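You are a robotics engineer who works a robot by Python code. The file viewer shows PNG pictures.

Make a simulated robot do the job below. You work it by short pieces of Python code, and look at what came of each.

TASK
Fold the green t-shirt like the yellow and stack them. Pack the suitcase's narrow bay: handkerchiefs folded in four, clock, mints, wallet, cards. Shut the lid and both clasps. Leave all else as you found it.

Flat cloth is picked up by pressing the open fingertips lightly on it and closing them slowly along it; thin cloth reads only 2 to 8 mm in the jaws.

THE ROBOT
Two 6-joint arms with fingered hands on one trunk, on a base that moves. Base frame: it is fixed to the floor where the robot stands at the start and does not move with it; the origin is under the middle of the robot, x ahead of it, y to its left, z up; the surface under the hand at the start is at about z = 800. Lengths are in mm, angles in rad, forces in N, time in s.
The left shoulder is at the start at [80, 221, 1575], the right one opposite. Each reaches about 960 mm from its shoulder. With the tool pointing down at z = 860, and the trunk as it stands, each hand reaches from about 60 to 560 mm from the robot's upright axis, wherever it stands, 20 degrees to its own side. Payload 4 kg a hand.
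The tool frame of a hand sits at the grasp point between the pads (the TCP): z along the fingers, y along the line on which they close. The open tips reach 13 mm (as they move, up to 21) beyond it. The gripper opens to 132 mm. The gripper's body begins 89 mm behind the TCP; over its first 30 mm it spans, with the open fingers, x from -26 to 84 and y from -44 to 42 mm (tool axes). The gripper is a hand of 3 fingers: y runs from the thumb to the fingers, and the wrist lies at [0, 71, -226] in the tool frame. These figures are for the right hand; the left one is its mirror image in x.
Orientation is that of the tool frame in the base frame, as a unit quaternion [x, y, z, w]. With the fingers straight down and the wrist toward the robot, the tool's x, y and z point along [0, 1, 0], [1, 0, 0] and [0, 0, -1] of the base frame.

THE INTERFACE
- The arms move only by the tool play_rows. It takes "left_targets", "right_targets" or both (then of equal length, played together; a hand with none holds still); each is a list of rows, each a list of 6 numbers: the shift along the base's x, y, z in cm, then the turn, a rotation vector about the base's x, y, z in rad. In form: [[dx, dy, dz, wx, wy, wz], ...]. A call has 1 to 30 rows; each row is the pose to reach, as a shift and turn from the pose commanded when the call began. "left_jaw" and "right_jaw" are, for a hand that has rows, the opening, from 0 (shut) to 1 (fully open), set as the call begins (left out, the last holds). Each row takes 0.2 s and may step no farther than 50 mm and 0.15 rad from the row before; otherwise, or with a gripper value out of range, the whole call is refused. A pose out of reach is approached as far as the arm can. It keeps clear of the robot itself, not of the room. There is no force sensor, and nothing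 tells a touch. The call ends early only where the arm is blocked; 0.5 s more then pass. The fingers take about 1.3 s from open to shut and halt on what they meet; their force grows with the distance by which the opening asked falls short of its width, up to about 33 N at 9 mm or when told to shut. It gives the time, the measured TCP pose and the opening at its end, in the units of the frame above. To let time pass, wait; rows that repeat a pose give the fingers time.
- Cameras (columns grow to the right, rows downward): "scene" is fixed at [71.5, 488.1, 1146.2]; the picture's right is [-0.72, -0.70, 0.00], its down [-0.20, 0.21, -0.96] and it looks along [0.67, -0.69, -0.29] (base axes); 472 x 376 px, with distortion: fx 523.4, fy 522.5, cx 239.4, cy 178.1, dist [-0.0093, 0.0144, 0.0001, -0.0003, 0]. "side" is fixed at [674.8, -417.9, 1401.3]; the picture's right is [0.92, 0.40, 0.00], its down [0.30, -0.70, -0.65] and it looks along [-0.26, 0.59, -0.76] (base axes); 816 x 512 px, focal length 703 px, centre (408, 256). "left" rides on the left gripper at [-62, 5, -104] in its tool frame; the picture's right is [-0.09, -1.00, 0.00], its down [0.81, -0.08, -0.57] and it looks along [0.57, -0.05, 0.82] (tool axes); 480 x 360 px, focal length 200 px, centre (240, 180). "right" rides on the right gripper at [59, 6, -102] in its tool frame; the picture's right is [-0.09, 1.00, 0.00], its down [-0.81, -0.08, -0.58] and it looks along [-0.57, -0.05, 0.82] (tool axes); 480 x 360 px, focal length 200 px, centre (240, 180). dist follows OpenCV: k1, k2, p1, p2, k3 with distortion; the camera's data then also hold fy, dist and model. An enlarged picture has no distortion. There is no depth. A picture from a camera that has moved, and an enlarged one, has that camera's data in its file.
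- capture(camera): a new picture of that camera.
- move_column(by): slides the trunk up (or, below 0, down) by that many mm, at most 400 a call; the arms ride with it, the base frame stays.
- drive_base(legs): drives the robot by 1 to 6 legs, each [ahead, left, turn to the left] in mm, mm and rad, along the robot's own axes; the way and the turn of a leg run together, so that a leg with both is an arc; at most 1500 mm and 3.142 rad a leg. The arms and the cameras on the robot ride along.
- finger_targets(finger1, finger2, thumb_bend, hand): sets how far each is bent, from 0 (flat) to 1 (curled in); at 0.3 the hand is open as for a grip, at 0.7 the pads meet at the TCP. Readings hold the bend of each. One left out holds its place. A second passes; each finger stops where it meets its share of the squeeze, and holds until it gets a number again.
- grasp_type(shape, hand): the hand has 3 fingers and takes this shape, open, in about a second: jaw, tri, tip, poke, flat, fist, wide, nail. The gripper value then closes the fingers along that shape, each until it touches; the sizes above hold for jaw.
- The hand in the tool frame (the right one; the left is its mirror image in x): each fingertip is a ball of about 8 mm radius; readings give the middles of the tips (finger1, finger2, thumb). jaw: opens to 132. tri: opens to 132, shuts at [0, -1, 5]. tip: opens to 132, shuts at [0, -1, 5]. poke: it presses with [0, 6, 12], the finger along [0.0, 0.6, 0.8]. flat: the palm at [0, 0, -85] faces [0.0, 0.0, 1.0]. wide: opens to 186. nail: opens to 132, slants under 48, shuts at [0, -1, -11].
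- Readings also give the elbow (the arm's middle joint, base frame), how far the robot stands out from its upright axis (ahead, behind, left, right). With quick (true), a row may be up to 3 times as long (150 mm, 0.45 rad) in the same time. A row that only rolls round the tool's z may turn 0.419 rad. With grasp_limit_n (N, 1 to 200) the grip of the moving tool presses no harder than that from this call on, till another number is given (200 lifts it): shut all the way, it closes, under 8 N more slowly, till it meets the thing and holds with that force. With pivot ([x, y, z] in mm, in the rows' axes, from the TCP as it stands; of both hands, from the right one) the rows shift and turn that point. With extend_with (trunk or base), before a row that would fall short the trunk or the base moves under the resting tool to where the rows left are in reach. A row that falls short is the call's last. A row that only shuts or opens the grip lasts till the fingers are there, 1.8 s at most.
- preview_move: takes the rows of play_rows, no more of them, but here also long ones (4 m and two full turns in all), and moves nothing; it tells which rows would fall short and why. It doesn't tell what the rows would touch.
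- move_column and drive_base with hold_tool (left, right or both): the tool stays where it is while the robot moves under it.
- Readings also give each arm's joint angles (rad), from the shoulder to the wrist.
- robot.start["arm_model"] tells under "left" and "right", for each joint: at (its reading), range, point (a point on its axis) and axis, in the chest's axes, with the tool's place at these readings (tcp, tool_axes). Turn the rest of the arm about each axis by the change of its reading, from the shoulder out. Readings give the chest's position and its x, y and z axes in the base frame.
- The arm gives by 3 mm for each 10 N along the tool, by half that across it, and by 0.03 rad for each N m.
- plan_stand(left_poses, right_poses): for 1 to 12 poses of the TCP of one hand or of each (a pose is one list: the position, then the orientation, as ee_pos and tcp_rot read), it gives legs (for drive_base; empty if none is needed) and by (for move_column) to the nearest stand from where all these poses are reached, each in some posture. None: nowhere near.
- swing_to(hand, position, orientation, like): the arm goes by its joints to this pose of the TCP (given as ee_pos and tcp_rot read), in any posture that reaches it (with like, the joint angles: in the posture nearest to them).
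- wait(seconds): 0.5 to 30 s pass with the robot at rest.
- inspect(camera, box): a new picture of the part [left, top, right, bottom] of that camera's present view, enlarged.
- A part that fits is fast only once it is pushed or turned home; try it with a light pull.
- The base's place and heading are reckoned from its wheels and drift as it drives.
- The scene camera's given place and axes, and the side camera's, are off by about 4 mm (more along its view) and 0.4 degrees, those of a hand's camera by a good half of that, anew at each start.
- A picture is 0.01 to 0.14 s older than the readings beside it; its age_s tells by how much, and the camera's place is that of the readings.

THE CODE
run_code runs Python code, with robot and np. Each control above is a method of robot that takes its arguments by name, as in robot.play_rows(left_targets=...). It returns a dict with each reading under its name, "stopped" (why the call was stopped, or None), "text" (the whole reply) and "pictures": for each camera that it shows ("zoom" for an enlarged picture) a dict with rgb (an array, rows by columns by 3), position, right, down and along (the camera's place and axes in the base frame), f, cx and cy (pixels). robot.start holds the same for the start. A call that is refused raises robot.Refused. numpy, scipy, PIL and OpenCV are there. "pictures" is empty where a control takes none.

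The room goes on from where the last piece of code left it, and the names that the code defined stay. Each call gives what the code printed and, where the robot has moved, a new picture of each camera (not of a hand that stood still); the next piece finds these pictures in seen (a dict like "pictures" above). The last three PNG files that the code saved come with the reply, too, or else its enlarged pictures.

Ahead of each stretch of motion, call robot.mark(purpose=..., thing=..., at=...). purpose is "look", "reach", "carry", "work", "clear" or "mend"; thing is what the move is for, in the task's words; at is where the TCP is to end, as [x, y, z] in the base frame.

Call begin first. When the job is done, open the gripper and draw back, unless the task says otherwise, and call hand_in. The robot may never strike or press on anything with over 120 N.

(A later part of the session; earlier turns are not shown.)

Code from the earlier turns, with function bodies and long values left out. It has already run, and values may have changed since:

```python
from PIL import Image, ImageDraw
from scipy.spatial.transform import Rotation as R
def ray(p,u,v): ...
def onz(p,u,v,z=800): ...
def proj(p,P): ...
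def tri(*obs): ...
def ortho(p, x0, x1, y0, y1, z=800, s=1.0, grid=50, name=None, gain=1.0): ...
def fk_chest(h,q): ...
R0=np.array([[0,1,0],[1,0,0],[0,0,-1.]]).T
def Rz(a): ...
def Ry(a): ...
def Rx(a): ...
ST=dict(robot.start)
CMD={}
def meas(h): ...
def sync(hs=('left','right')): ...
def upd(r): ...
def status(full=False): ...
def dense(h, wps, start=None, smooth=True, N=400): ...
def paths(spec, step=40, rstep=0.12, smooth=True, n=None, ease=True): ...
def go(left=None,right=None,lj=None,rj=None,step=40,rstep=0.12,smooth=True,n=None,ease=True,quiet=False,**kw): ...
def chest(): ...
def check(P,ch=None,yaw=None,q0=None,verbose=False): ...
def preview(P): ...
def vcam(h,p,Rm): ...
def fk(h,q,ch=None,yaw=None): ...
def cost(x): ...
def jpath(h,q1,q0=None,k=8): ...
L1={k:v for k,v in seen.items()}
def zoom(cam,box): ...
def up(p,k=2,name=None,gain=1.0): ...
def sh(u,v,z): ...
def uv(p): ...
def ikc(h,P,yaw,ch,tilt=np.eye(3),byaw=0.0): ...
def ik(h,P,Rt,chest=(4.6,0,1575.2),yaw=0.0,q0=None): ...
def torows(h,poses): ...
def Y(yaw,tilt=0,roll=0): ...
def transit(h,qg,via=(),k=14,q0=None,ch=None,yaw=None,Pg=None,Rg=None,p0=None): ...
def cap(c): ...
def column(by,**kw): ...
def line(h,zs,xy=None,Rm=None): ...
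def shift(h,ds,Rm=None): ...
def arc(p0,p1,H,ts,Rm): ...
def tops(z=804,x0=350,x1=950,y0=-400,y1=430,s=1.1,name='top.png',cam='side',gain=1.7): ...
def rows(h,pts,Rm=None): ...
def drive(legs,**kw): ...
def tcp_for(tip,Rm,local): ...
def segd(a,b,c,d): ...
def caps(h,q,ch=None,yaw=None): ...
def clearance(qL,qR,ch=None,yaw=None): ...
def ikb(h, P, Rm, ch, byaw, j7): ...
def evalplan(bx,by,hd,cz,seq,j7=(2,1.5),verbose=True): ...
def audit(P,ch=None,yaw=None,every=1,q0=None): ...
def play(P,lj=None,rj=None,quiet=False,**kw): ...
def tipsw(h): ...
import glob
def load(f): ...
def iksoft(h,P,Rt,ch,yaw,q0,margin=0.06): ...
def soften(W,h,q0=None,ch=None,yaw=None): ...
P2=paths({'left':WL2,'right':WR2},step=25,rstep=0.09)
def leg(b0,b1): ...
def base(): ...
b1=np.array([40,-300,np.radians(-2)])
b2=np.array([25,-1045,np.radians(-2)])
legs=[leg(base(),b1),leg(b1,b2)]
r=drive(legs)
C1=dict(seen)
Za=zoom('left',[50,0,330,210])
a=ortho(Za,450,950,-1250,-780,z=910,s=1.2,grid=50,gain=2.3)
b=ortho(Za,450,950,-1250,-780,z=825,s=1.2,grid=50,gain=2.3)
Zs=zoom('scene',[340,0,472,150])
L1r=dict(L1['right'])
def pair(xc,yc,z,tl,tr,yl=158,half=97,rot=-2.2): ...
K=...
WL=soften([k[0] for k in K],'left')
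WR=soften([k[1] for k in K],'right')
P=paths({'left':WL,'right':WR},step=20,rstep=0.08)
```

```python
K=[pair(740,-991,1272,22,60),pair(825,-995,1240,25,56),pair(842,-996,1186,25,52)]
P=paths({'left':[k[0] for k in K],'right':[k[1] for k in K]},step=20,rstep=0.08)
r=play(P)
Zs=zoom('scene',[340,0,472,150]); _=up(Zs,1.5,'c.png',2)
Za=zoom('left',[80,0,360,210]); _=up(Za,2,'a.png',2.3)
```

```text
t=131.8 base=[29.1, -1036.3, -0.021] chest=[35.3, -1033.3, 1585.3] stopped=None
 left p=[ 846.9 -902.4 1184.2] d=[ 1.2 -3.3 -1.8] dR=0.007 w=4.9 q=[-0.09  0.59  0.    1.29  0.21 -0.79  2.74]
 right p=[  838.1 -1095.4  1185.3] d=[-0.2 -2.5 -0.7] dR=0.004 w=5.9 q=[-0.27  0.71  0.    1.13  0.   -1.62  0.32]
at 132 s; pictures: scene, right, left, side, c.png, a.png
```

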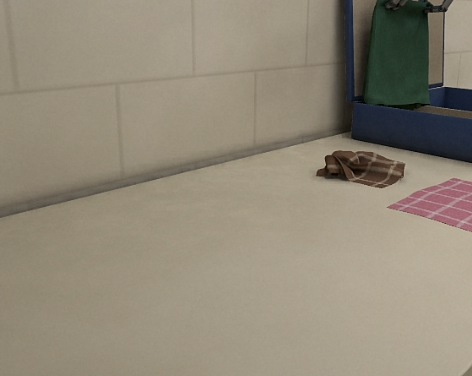

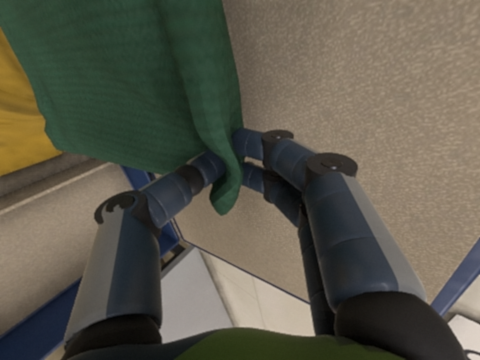

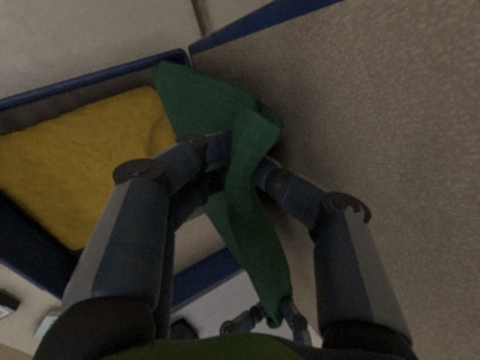

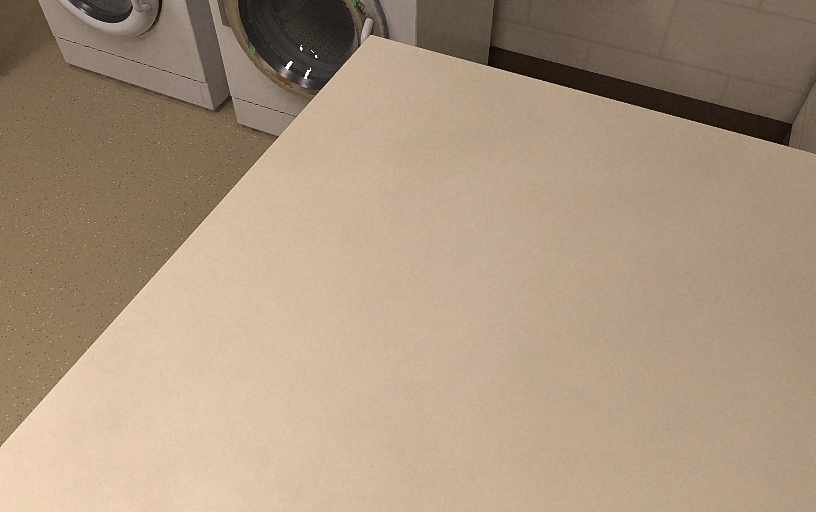

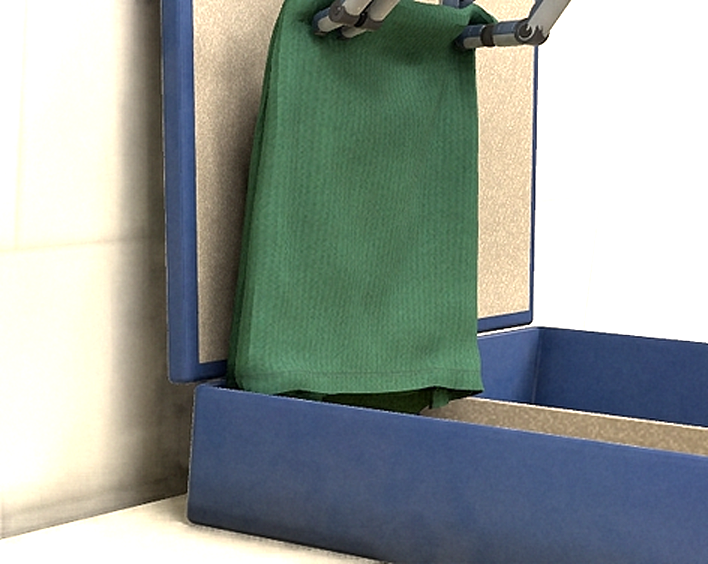

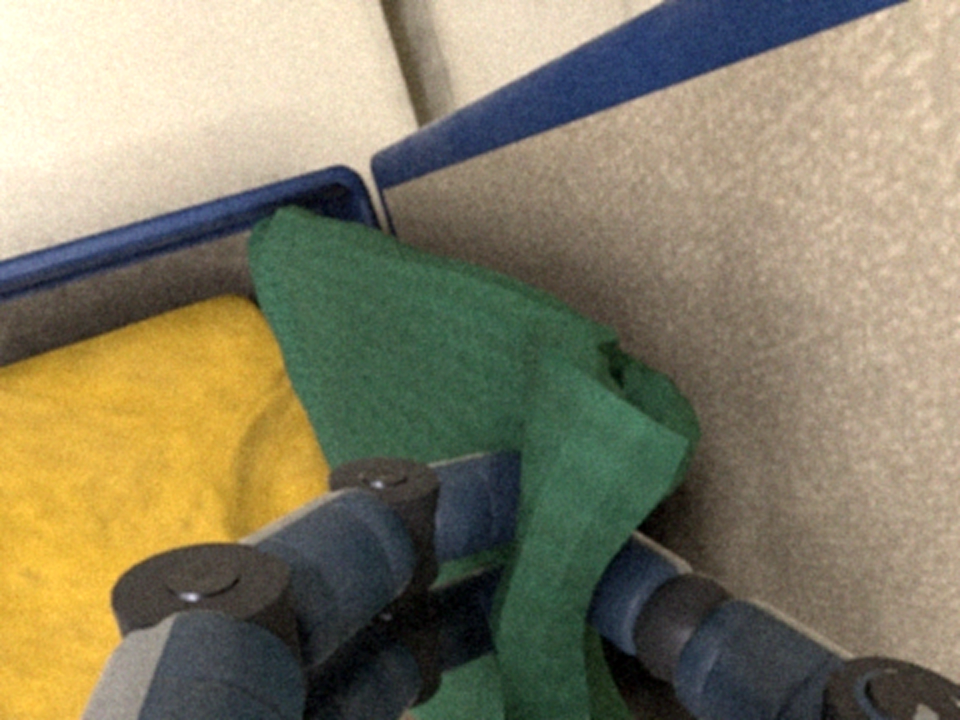

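```python
sc=dict(Zs)
print('left hem corner',[onz(Za,285/2,207/2,z).round().tolist() for z in (890,905)], 'rim corner',onz(Za,345/2,168/2,910).round())
print('right hem corner',[onz(seen['right'],47,133,z).round().tolist() for z in (890,905)])
print('divider top',onz(seen['right'],0,205,880).round(),onz(seen['right'],108,162,880).round(),'yellow right edge',onz(seen['right'],0,175,822).round(),onz(seen['right'],60,153,822).round())
print('yellow left',onz(Za,0,365/2,822).round(),onz(Za,225/2,297/2,822).round())
```

```text
left hem corner [[861.0, -832.0, 890.0], [859.0, -833.0, 905.0]] rim corner [ 891. -827.  910.]
right hem corner [[796.0, -1091.0, 890.0], [795.0, -1089.0, 905.0]]
divider top [  709. -1151.   880.] [  841. -1164.   880.] yellow right edge [  725. -1131.   822.] [  799. -1135.   822.]
yellow left [ 698. -854.  822.] [ 816. -861.  822.]
at 132 s; pictures: none, as the robot has not moved
```

```python
K=[pair(847,-1008,1182,25,50,yl=164,rot=0),pair(850,-1016,1170,25,48,yl=169,rot=2)]
P=paths({'left':[k[0] for k in K],'right':[k[1] for k in K]},step=10,rstep=0.06); check(P)
r=play(P)
Zs=zoom('scene',[340,0,472,150]); _=up(Zs,1.5,'c.png',2)
```

```text
left rows 5 max err 8.5 max dq 0.09 q end [-0.12  0.59  0.    1.24  0.05 -0.7   3.  ]
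right rows 5 max err 0.0 max dq 0.05 q end [-0.23  0.81  0.    0.93  0.03 -1.59  0.28]
t=133.5 base=[29.1, -1036.3, -0.021] chest=[35.5, -1033.4, 1585.3] stopped=None
 left p=[ 848.2 -917.9 1175.1] d=[1.6 1.2 5.1] dR=0.042 w=4.9 q=[-0.13  0.59  0.    1.27  0.02 -0.73  3.01]
 right p=[  851.9 -1113.8  1174. ] d=[-1.5 -0.9  4. ] dR=0.011 w=5.9 q=[-0.24  0.78  0.    1.    0.02 -1.61  0.28]
at 134 s; pictures: scene, right, left, side, c.png
```

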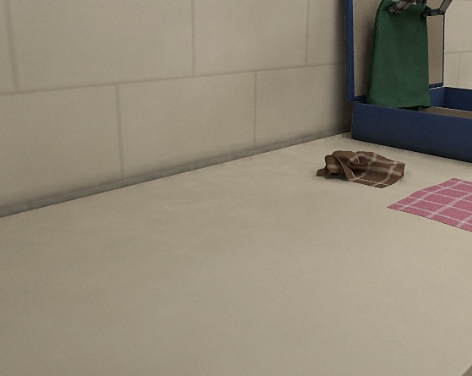

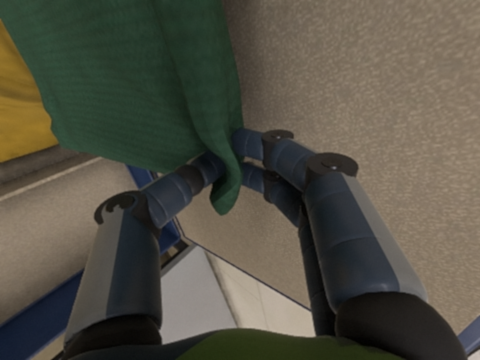

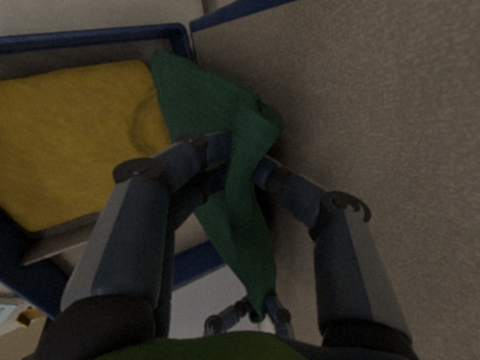

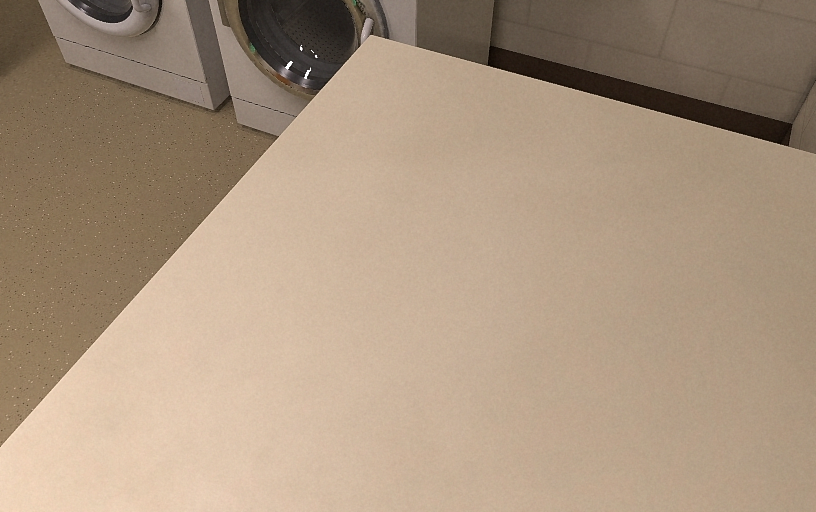

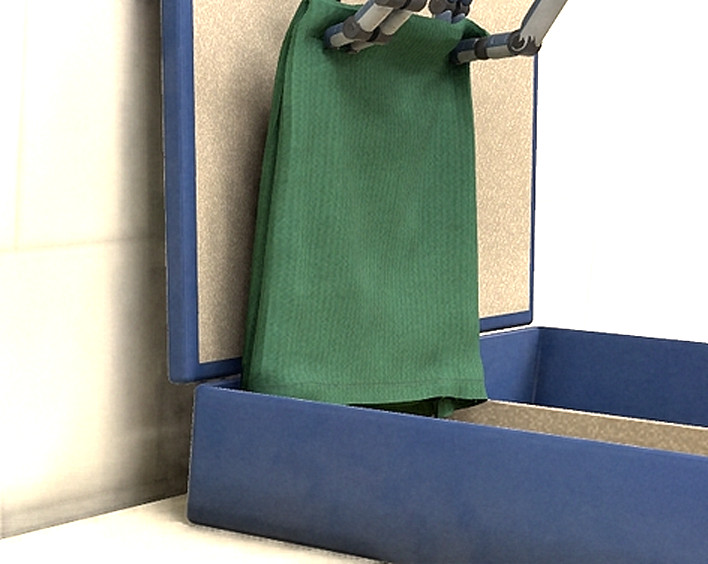

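```python
print([l for l in r['text'].split('\n') if not any(l.startswith(k) for k in ST)])
sync()
print(onz(seen['left'],160,50,890).round(),onz(seen['right'],55,143,890).round())
K=[pair(836,-1015,1156,24,48,yl=164,rot=1),pair(812,-1013,1132,23,47,yl=163,rot=0),pair(765,-1007,1098,21,45,yl=162,rot=-1),pair(700,-1000,1040,18,42,yl=161,rot=-2)]
WL=soften([k[0] for k in K],'left'); WR=soften([k[1] for k in K],'right')
P=paths({'left':WL,'right':WR},step=18,rstep=0.06); check(P)
r=play(P)
Zs=zoom('scene',[340,0,472,150]); _=up(Zs,1.5,'c.png',2)
Za=zoom('left',[80,0,360,210]); _=up(Za,2,'a.png',2.3)
```

```text
[]
[ 854. -852.  890.] [  793. -1122.   890.]
left rows 13 max err 0.0 max dq 0.04 q end [-0.12  0.21  0.    1.49  0.14 -0.71  2.86]
right rows 13 max err 0.0 max dq 0.04 q end [-0.32  0.37  0.    1.33  0.04 -1.64  0.37]
t=136.9 base=[29.1, -1036.3, -0.021] chest=[33.7, -1033.3, 1585.3] stopped=None
 left p=[ 703.  -902.5 1040.2] d=[-0.4  0.6  0.2] dR=0.003 w=4.9 q=[-0.12  0.2   0.    1.51  0.14 -0.71  2.86]
 right p=[  696.  -1096.6  1039.3] d=[-0.6  0.3 -0.7] dR=0.007 w=6.3 q=[-0.32  0.36  0.    1.34  0.04 -1.65  0.37]
at 138 s; pictures: scene, right, left, side, c.png, a.png
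```

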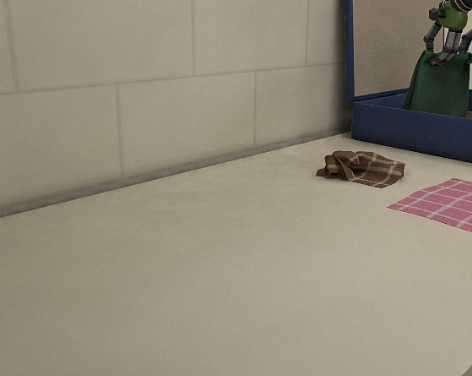

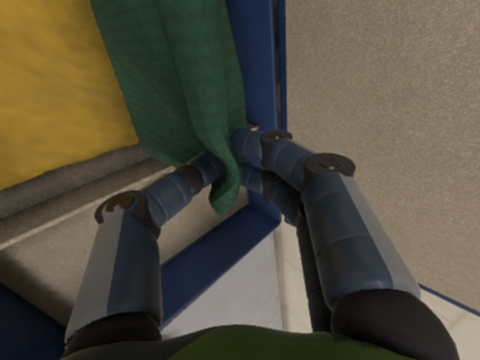

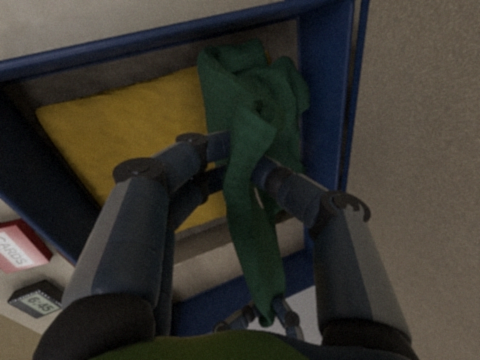

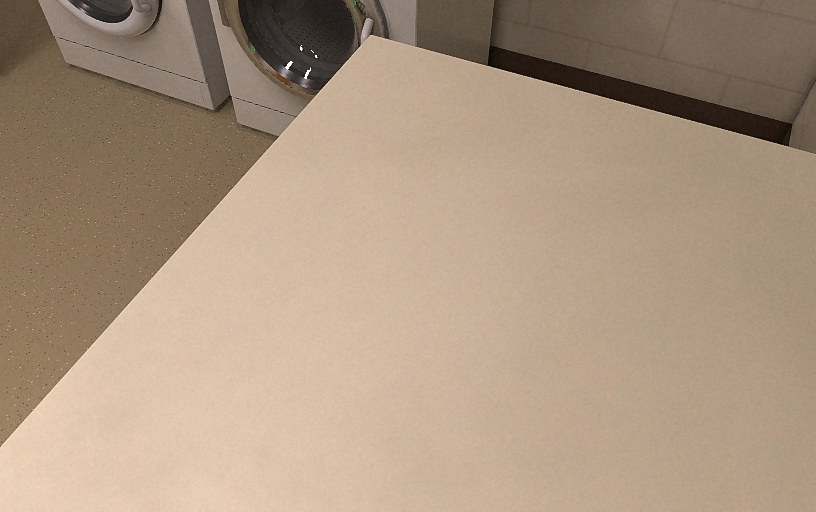

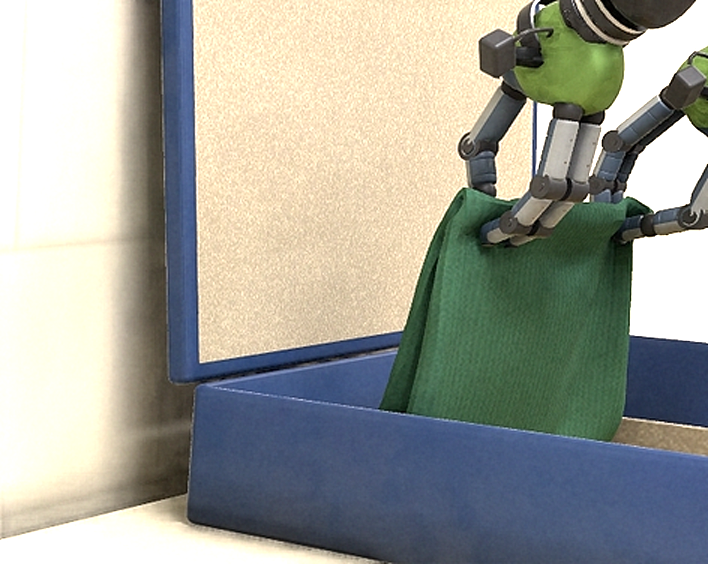

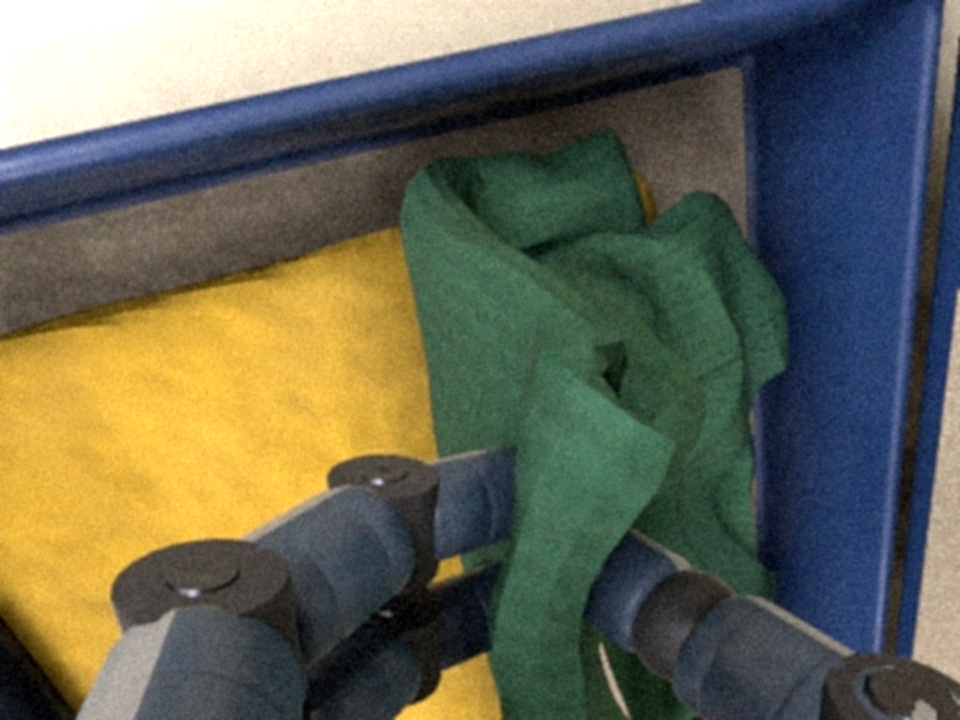

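```python
K=[pair(640,-994,985,12,32,yl=160),pair(585,-989,935,5,18,yl=160),pair(548,-986,892,0,7,yl=160)]
WL=soften([k[0] for k in K],'left'); WR=soften([k[1] for k in K],'right')
P=paths({'left':WL,'right':WR},step=18,rstep=0.07); q=audit(P,every=4)
r=play(P)
_=ortho(cap('left'),450,950,-1250,-780,z=838,s=1.6,grid=50,gain=2.3,name='a.png')
```

```text
0  l [ 696. -902. 1033.] z[ 0.3 -0.  -1. ] e0 dq0.02 low1052 | r [  689. -1096.  1033.] z[ 0.7  0.  -0.8] e0 dq0.02 low1029 | (65, 'neck-cam')
4  l [ 644. -897.  986.] z[ 0.2 -0.  -1. ] e0 dq0.02 low1008 | r [  637. -1091.   986.] z[ 0.5  0.  -0.8] e0 dq0.01 low990 | (63, 'neck-cam')
8  l [ 592. -892.  938.] z[ 0.1  0.  -1. ] e0 dq0.01 low965 | r [  585. -1086.   938.] z[ 0.3  0.  -0.9] e0 dq0.05 low956 | (60, 'neck-cam')
12  l [ 552. -889.  892.] z[-0. -0. -1.] e0 dq0.02 low922 | r [  544. -1083.   892.] z[ 0.1  0.  -1. ] e0 dq0.06 low918 | (58, 'neck-cam')
t=144.4 base=[29.1, -1036.3, -0.021] chest=[33.0, -1033.2, 1585.3] stopped=None
 left p=[ 551.5 -888.8  891.5] d=[-0.2  0.3 -0.5] dR=0.003 w=4.9 q=[-0.12  0.01  0.    1.4   0.2  -0.73  2.83]
 right p=[  544.  -1083.5   891.3] d=[-0.3 -0.6 -0.7] dR=0.003 w=6.3 q=[-0.35  0.43  0.    0.85  0.24 -1.8   0.41]
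at 145 s; pictures: scene, right, left, side, a.png
```

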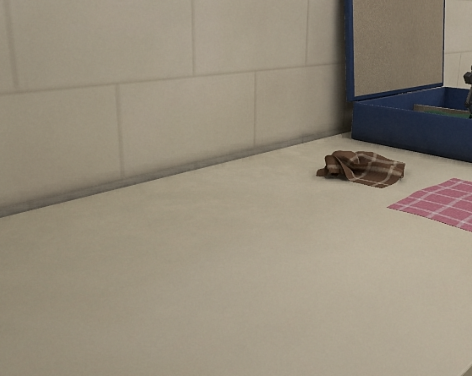

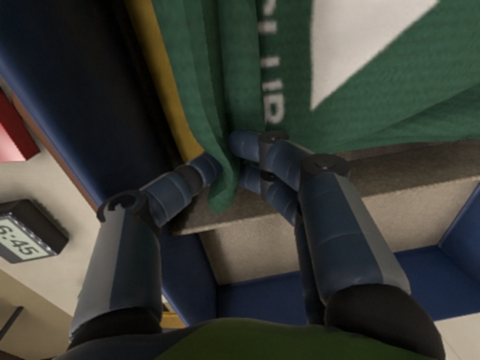

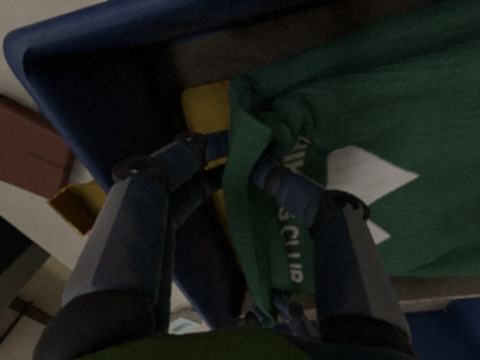

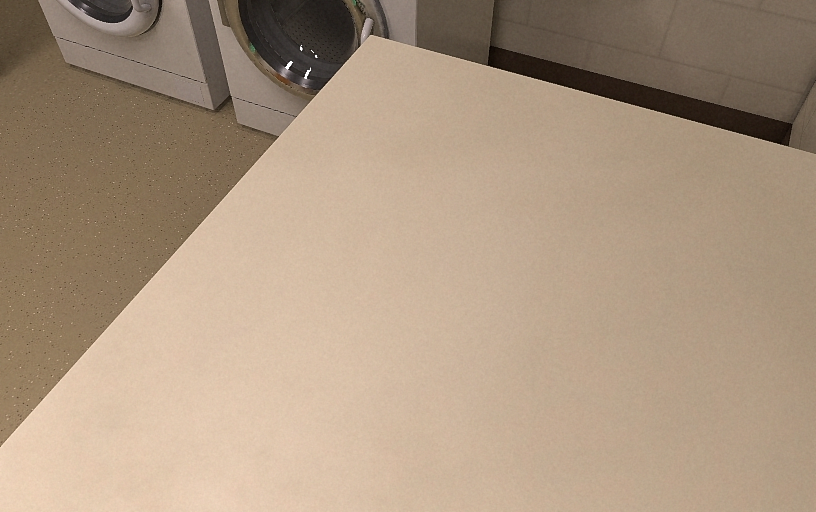

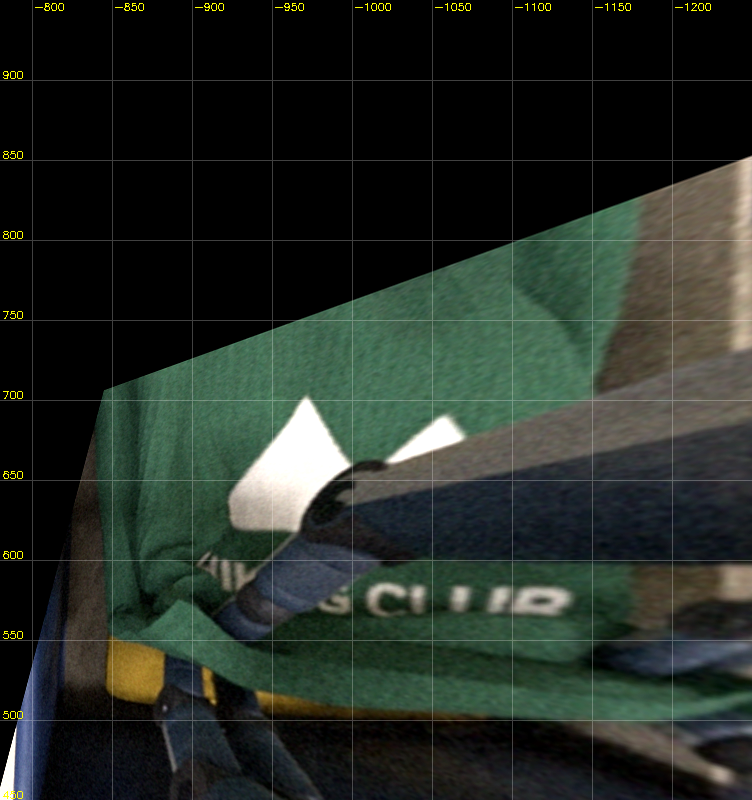

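```python
K=[pair(541,-985,892,0,5,yl=160),pair(537,-985,892,0,4,yl=160)]
r=play({'left':[k[0] for k in K],'right':[k[1] for k in K]},quiet=True)
robot.mark(purpose='clear',thing='green t-shirt',at=[600,-985,1040])
K=[pair(537,-985,894,0,4,yl=160),pair(536,-985,900,0,4,yl=160),pair(534,-985,914,0,5,yl=160),pair(534,-985,940,2,9,yl=160),pair(540,-985,972,6,15,yl=160),pair(552,-985,1002,11,22,yl=160),pair(568,-985,1026,16,29,yl=160),pair(585,-985,1040,20,35,yl=160)]
P={'left':[k[0] for k in K],'right':[k[1] for k in K]}; check(P)
r=play(P,lj=0.25,rj=0.25)
a=ortho(cap('left'),450,950,-1250,-780,z=842,s=1.2,grid=50,gain=2.3); b=ortho(cap('right'),450,950,-1250,-780,z=842,s=1.2,grid=50,gain=1.5)
Image.fromarray(np.hstack([a,b])).save('a.png')
```

```text
left rows 8 max err 0.0 max dq 0.11 q end [-0.13 -0.11  0.    1.85  0.15 -0.72  2.84]
right rows 8 max err 0.0 max dq 0.20 q end [-0.41  0.16  0.    1.65  0.09 -1.86  0.48]
t=148.7 base=[29.1, -1036.3, -0.021] chest=[32.2, -1033.2, 1585.3] stopped=None
 left p=[ 588.6 -887.  1039.9] d=[-0.1  1.1 -0.1] dR=0.002 w=33.6 q=[-0.13 -0.12  0.    1.86  0.15 -0.72  2.83]
 right p=[  580.9 -1081.9  1039.8] d=[-0.4  0.  -0.2] dR=0.002 w=34.3 q=[-0.42  0.16  0.    1.66  0.09 -1.87  0.49]
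at 149 s; pictures: scene, right, left, side, a.png
```

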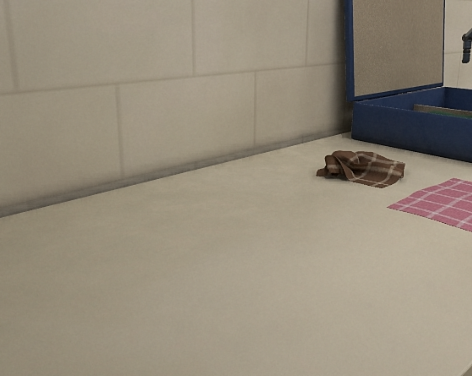

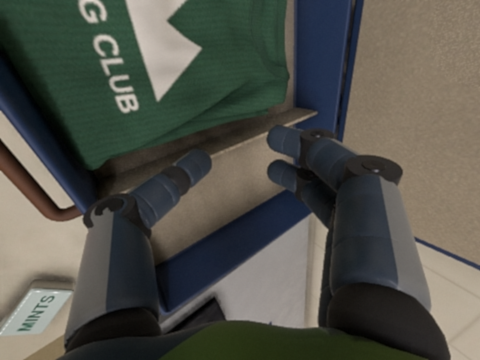

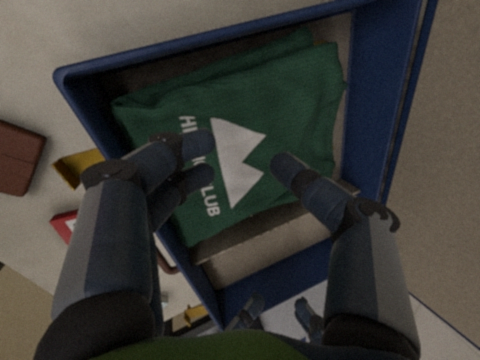

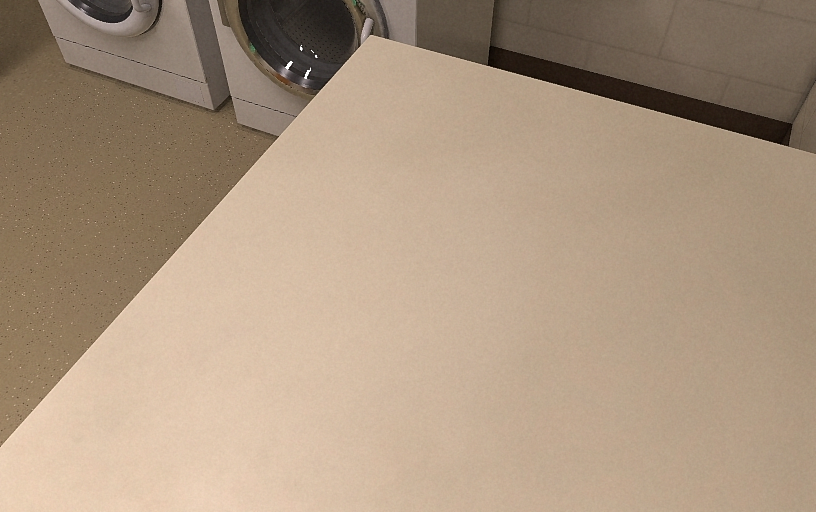

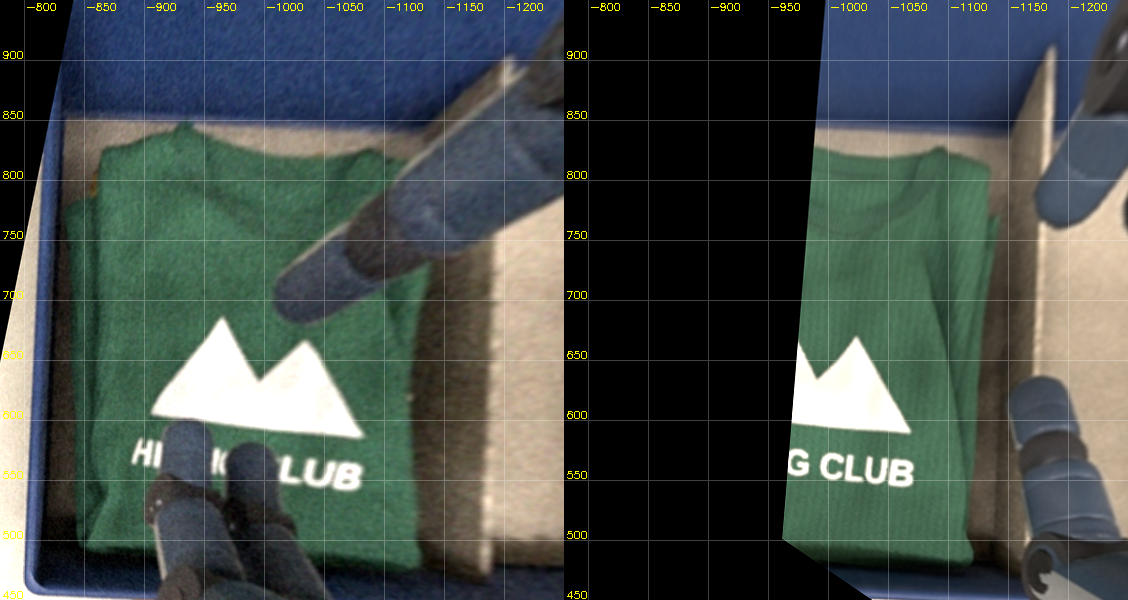

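```python
C2=dict(seen)
Za=zoom('left',[90,10,370,270]); _=up(Za,2,'a.png',2.3)
fs=sorted(glob.glob('pics/*left.png')); fr=sorted(glob.glob('pics/*right.png'))
def near(fs,P): return min((load(f) for f in fs),key=lambda d:np.linalg.norm(d['position']-np.array(P)))
pa=near(fs,[750,-20,1280]); pb=near(fr,[540,-30,1290]); pc=near(fs,[747.6,-294.8,1078.2]); print(pa['position'],pb['position'])
ims=[ortho(p,200,900,-800,-330,z=803,s=1.0,grid=50,gain=g) for p,g in ((pa,2.0),(pb,1.3),(pc,2.0))]
Image.fromarray(np.hstack(ims)).save('b.png')
Zs=zoom('scene',[305,135,415,200]); _=up(Zs,2,'c.png',1.6)
```

```text
[ 743.3  -22.8 1285.5] [ 514.8  -19.2 1298.2]
at 149 s; pictures: a.png, b.png, c.png
```

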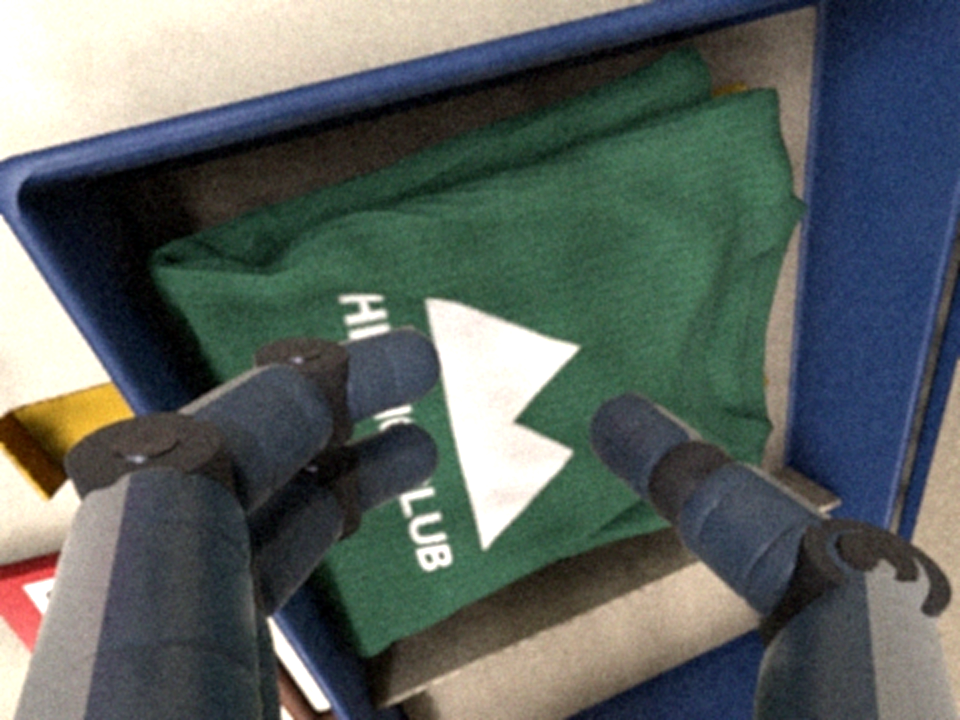

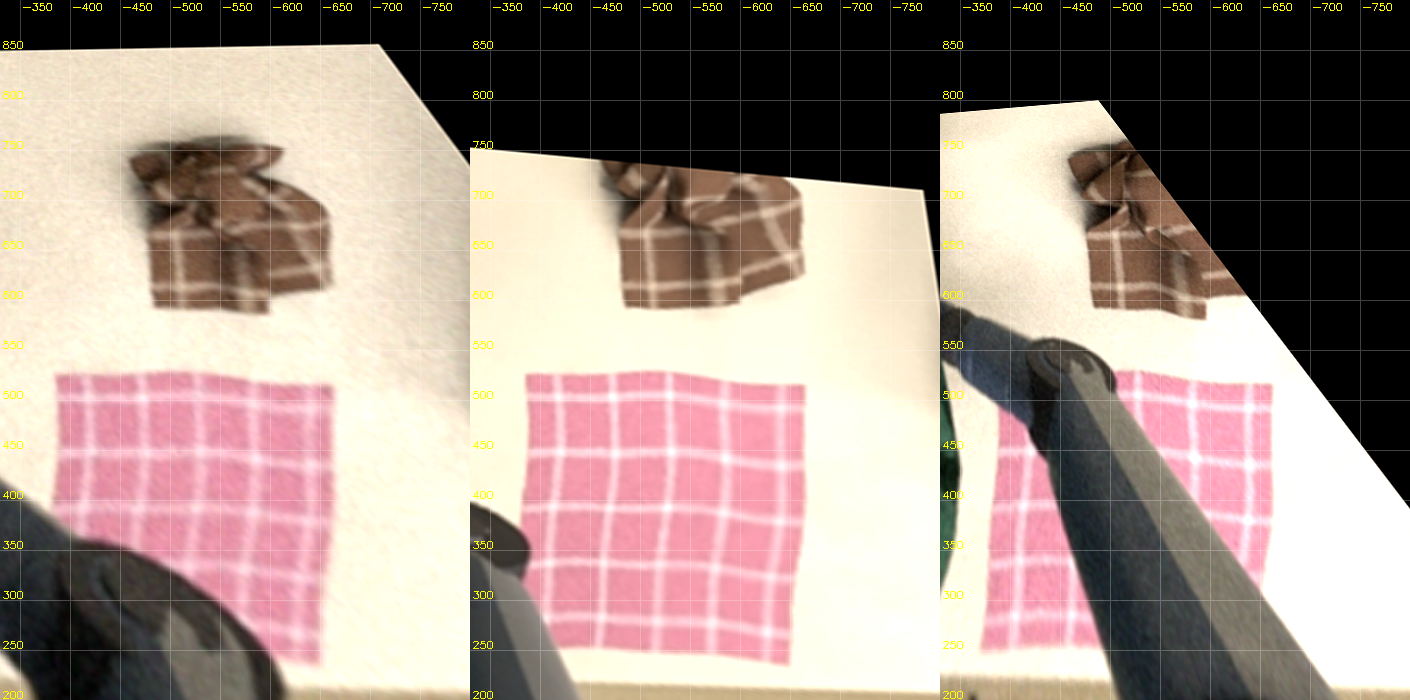

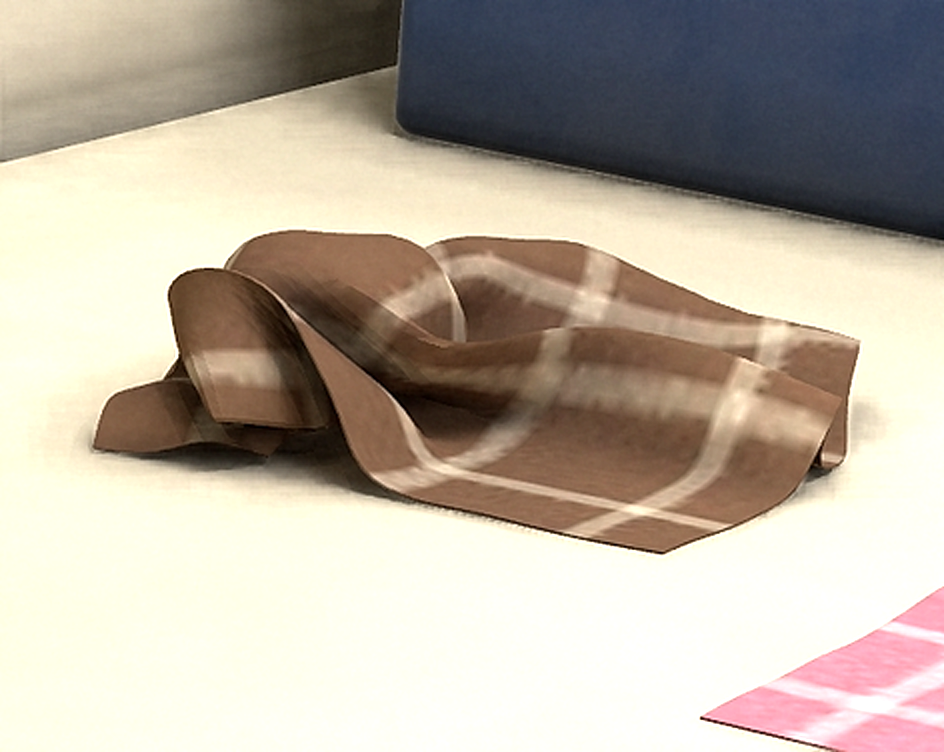

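```python
robot.mark(purpose='reach',thing='pink handkerchief',at=[505,-645,860])
r=drive([leg(base(),[20,-630,np.radians(-2)])])
a=ortho(cap('left'),200,900,-800,-330,z=803,s=1.0,grid=50,gain=2.0); b=ortho(cap('right'),200,900,-800,-330,z=803,s=1.0,grid=50,gain=1.3)
Image.fromarray(np.hstack([a,b])).save('b.png')
```

```text
t=151.5 base=[19.0, -639.3, -0.026] chest=[21.9, -641.7, 1585.3] stopped=None
 left p=[ 579.5 -497.8 1040.3] d=[-0.1  1.1 -0.1] dR=0.002 w=33.6 q=[-0.13 -0.12  0.    1.86  0.15 -0.72  2.83]
 right p=[ 570.8 -692.4 1039.6] d=[-0.4  0.  -0.2] dR=0.003 w=34.3 q=[-0.41  0.16  0.    1.66  0.09 -1.87  0.49]
at 151 s; pictures: scene, right, left, side, b.png
```

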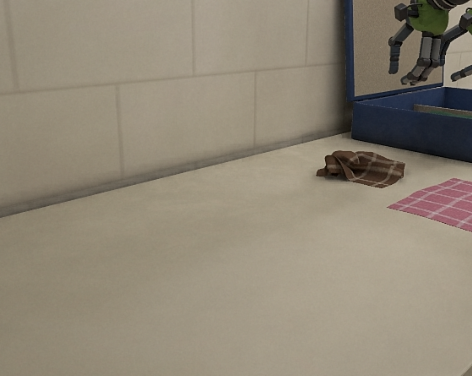

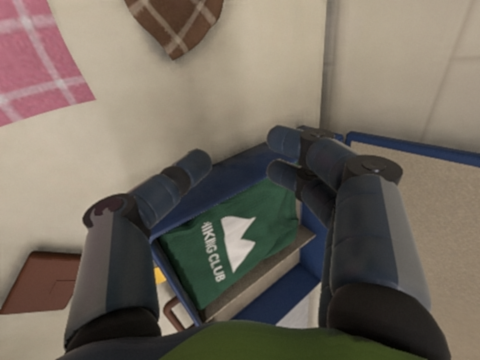

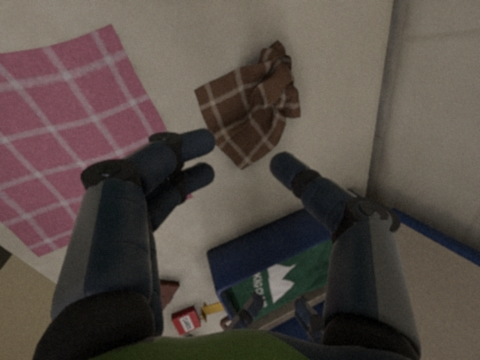

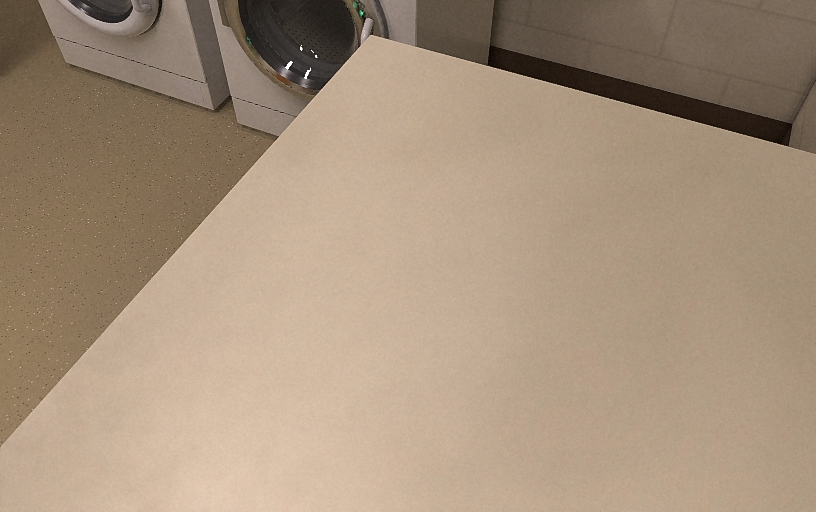

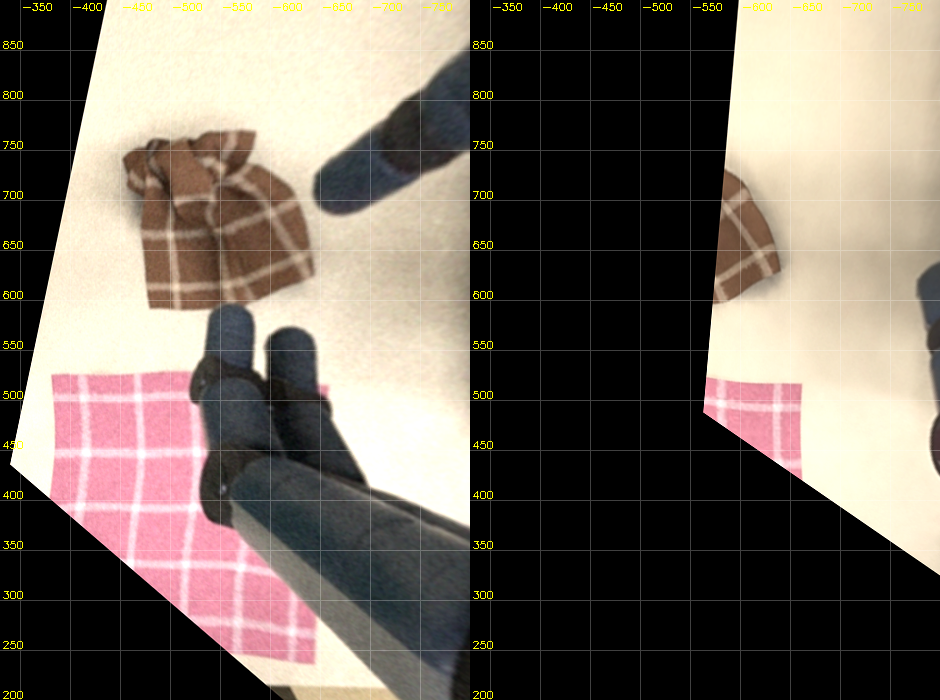

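```python
D1=dict(seen)
ZB1=zoom('left',[160,35,340,175]); _=up(ZB1,2,'a.png',2.3)
ZB2=zoom('right',[110,0,240,90]); _=up(ZB2,1.5,'c.png',1.6)
for nm,c_,u,v in [('far-left','left',112,25),('near-right','left',38,255),('far-right','right',95,99)]: print(nm,onz(seen[c_],u,v,801).round(1))
evalplan(19,-639,-1.5,1585,[('pinch',[505,-400,815],Y(170),[496,-642,815],Y(-2,0)),('apex',[385,-395,930],Y(170,12),[376,-637,930],Y(-2,25)),('land',[280,-391,825],Y(170,25),[271,-632,825],Y(-2,30))],j7=(2.7,0))
evalplan(19,-639,-1.5,1520,[('pinch',[505,-400,815],Y(170),[496,-642,815],Y(-2,0)),('apex',[385,-395,930],Y(170,12),[376,-637,930],Y(-2,25)),('land',[280,-391,825],Y(170,25),[271,-632,825],Y(-2,30))],j7=(2.7,0))
```

```text
far-left [ 526.1 -382.2  801. ]
near-right [ 236.3 -642.5  801. ]
far-right [ 516.3 -661.2  801. ]
pinch   L [ 0.12 -0.01  1.17  0.36 -0.51  2.61] 0 R [-0.46  0.6   0.3   0.29 -1.47  0.35] 25 (114, 'neck-cam')
apex    L [ 0.25 -0.53  1.89  0.55 -0.57  2.39] 0 R [-0.75 -0.11  1.66  0.19 -1.73  0.76] 0 (108, 'neck-cam')
land    L [ 1.19 -0.61  1.45  1.4  -1.08  0.87] 0 R [-1.09 -0.22  1.43  0.17 -1.28  1.03] 0 (91, 'fore-wrist')
pinch   L [ 0.12 -0.09  1.46  0.27 -0.72  2.73] 0 R [-0.46  0.56  0.56  0.3  -1.76  0.42] 0 (105, 'neck-cam')
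apex    L [ 0.25 -0.57  2.11  0.44 -0.72  2.53] 0 R [-0.75 -0.12  1.86  0.2  -1.92  0.8 ] 0 (108, 'neck-cam')
land    L [ 1.19 -0.73  1.73  1.32 -1.11  1.05] 0 R [-1.09 -0.29  1.69  0.17 -1.47  1.07] 0 (79, 'fore-wrist')
at 151 s; pictures: a.png, c.png
```

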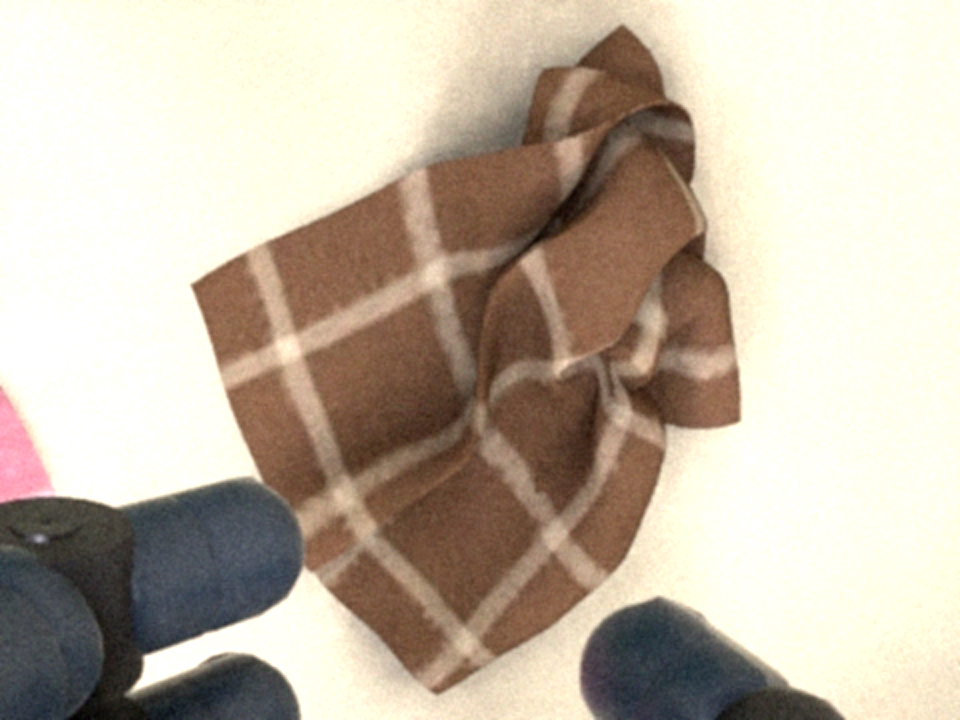

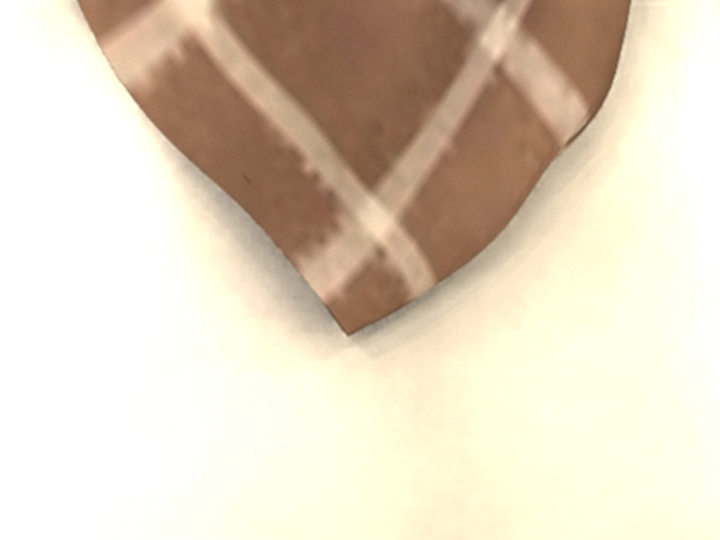

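```python
robot.mark(purpose='reach',thing='pink handkerchief, far corners',at=[499,-642,815])
r=column(-75)
RL=Y(171); RR=Y(-2)
WL=[([530,-425,905],Y(167,7)),([508,-400,850],RL)]; WR=[([525,-660,905],Y(-3,15)),([499,-642,850],RR)]
P=paths({'left':WL,'right':WR},step=35,rstep=0.11); q=audit(P,every=2)
r=play(P,lj=0.18,rj=0.18)
a=ortho(cap('left'),430,580,-480,-330,z=801,s=3.2,grid=25,gain=2.2); b=ortho(cap('right'),430,580,-720,-570,z=801,s=3.2,grid=25,gain=1.3)
Image.fromarray(np.hstack([a,b])).save('a.png'); print(tipsw('left').round(1),tipsw('right').round(1))
```

```text
t=153.1 base=[19.1, -639.1, -0.026] chest=[21.9, -638.0, 1510.7] stopped=None
 left p=[ 579.4 -495.5  965.4] d=[-0.2  3.4 -0.4] dR=0.001 w=33.6 q=[-0.13 -0.12  0.    1.86  0.15 -0.72  2.84]
 right p=[ 570.9 -689.9  965.4] d=[-0.3  2.5  0.2] dR=0.003 w=34.3 q=[-0.41  0.16  0.    1.66  0.09 -1.87  0.49]
0  l [ 570. -484.  957.] z[ 0.3  0.  -1. ] e0 dq0.03 low976 | r [ 563. -687.  957.] z[ 0.5 -0.  -0.8] e0 dq0.05 low962 | (69, 'neck-cam')
2  l [ 541. -440.  923.] z[ 0.2  0.  -1. ] e0 dq0.05 low947 | r [ 536. -668.  923.] z[ 0.3  0.  -0.9] e0 dq0.09 low938 | (92, 'neck-cam')
4  l [ 519. -412.  883.] z[ 0.1  0.  -1. ] e0 dq0.05 low911 | r [ 513. -652.  883.] z[ 0.2  0.  -1. ] e0 dq0.14 low908 | (103, 'neck-cam')
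6  l [ 508. -400.  850.] z[-0. -0. -1.] e0 dq0.04 low880 | r [ 499. -642.  850.] z[-0.  0. -1.] e0 dq0.12 low880 | (105, 'neck-cam')
t=155.6 base=[19.1, -639.1, -0.026] chest=[22.6, -637.5, 1510.7] stopped=None
 left p=[ 507.9 -396.3  849.1] d=[-0.1  3.7 -0.9] dR=0.006 w=24.5 q=[ 0.13 -0.12  0.    1.63  0.22 -0.84  2.79]
 right p=[ 498.4 -639.1  850. ] d=[-0.6  2.9  0. ] dR=0.003 w=24.1 q=[-0.46  0.45  0.    0.9   0.32 -1.97  0.5 ]
[[ 490.3 -381.4  843.9]
 [ 487.  -404.6  844. ]
 [ 529.8 -399.6  845.5]] [[ 518.6 -627.5  845.7]
 [ 518.4 -651.9  844.9]
 [ 478.4 -638.4  845.2]]
at 156 s; pictures: scene, right, left, side, a.png
```

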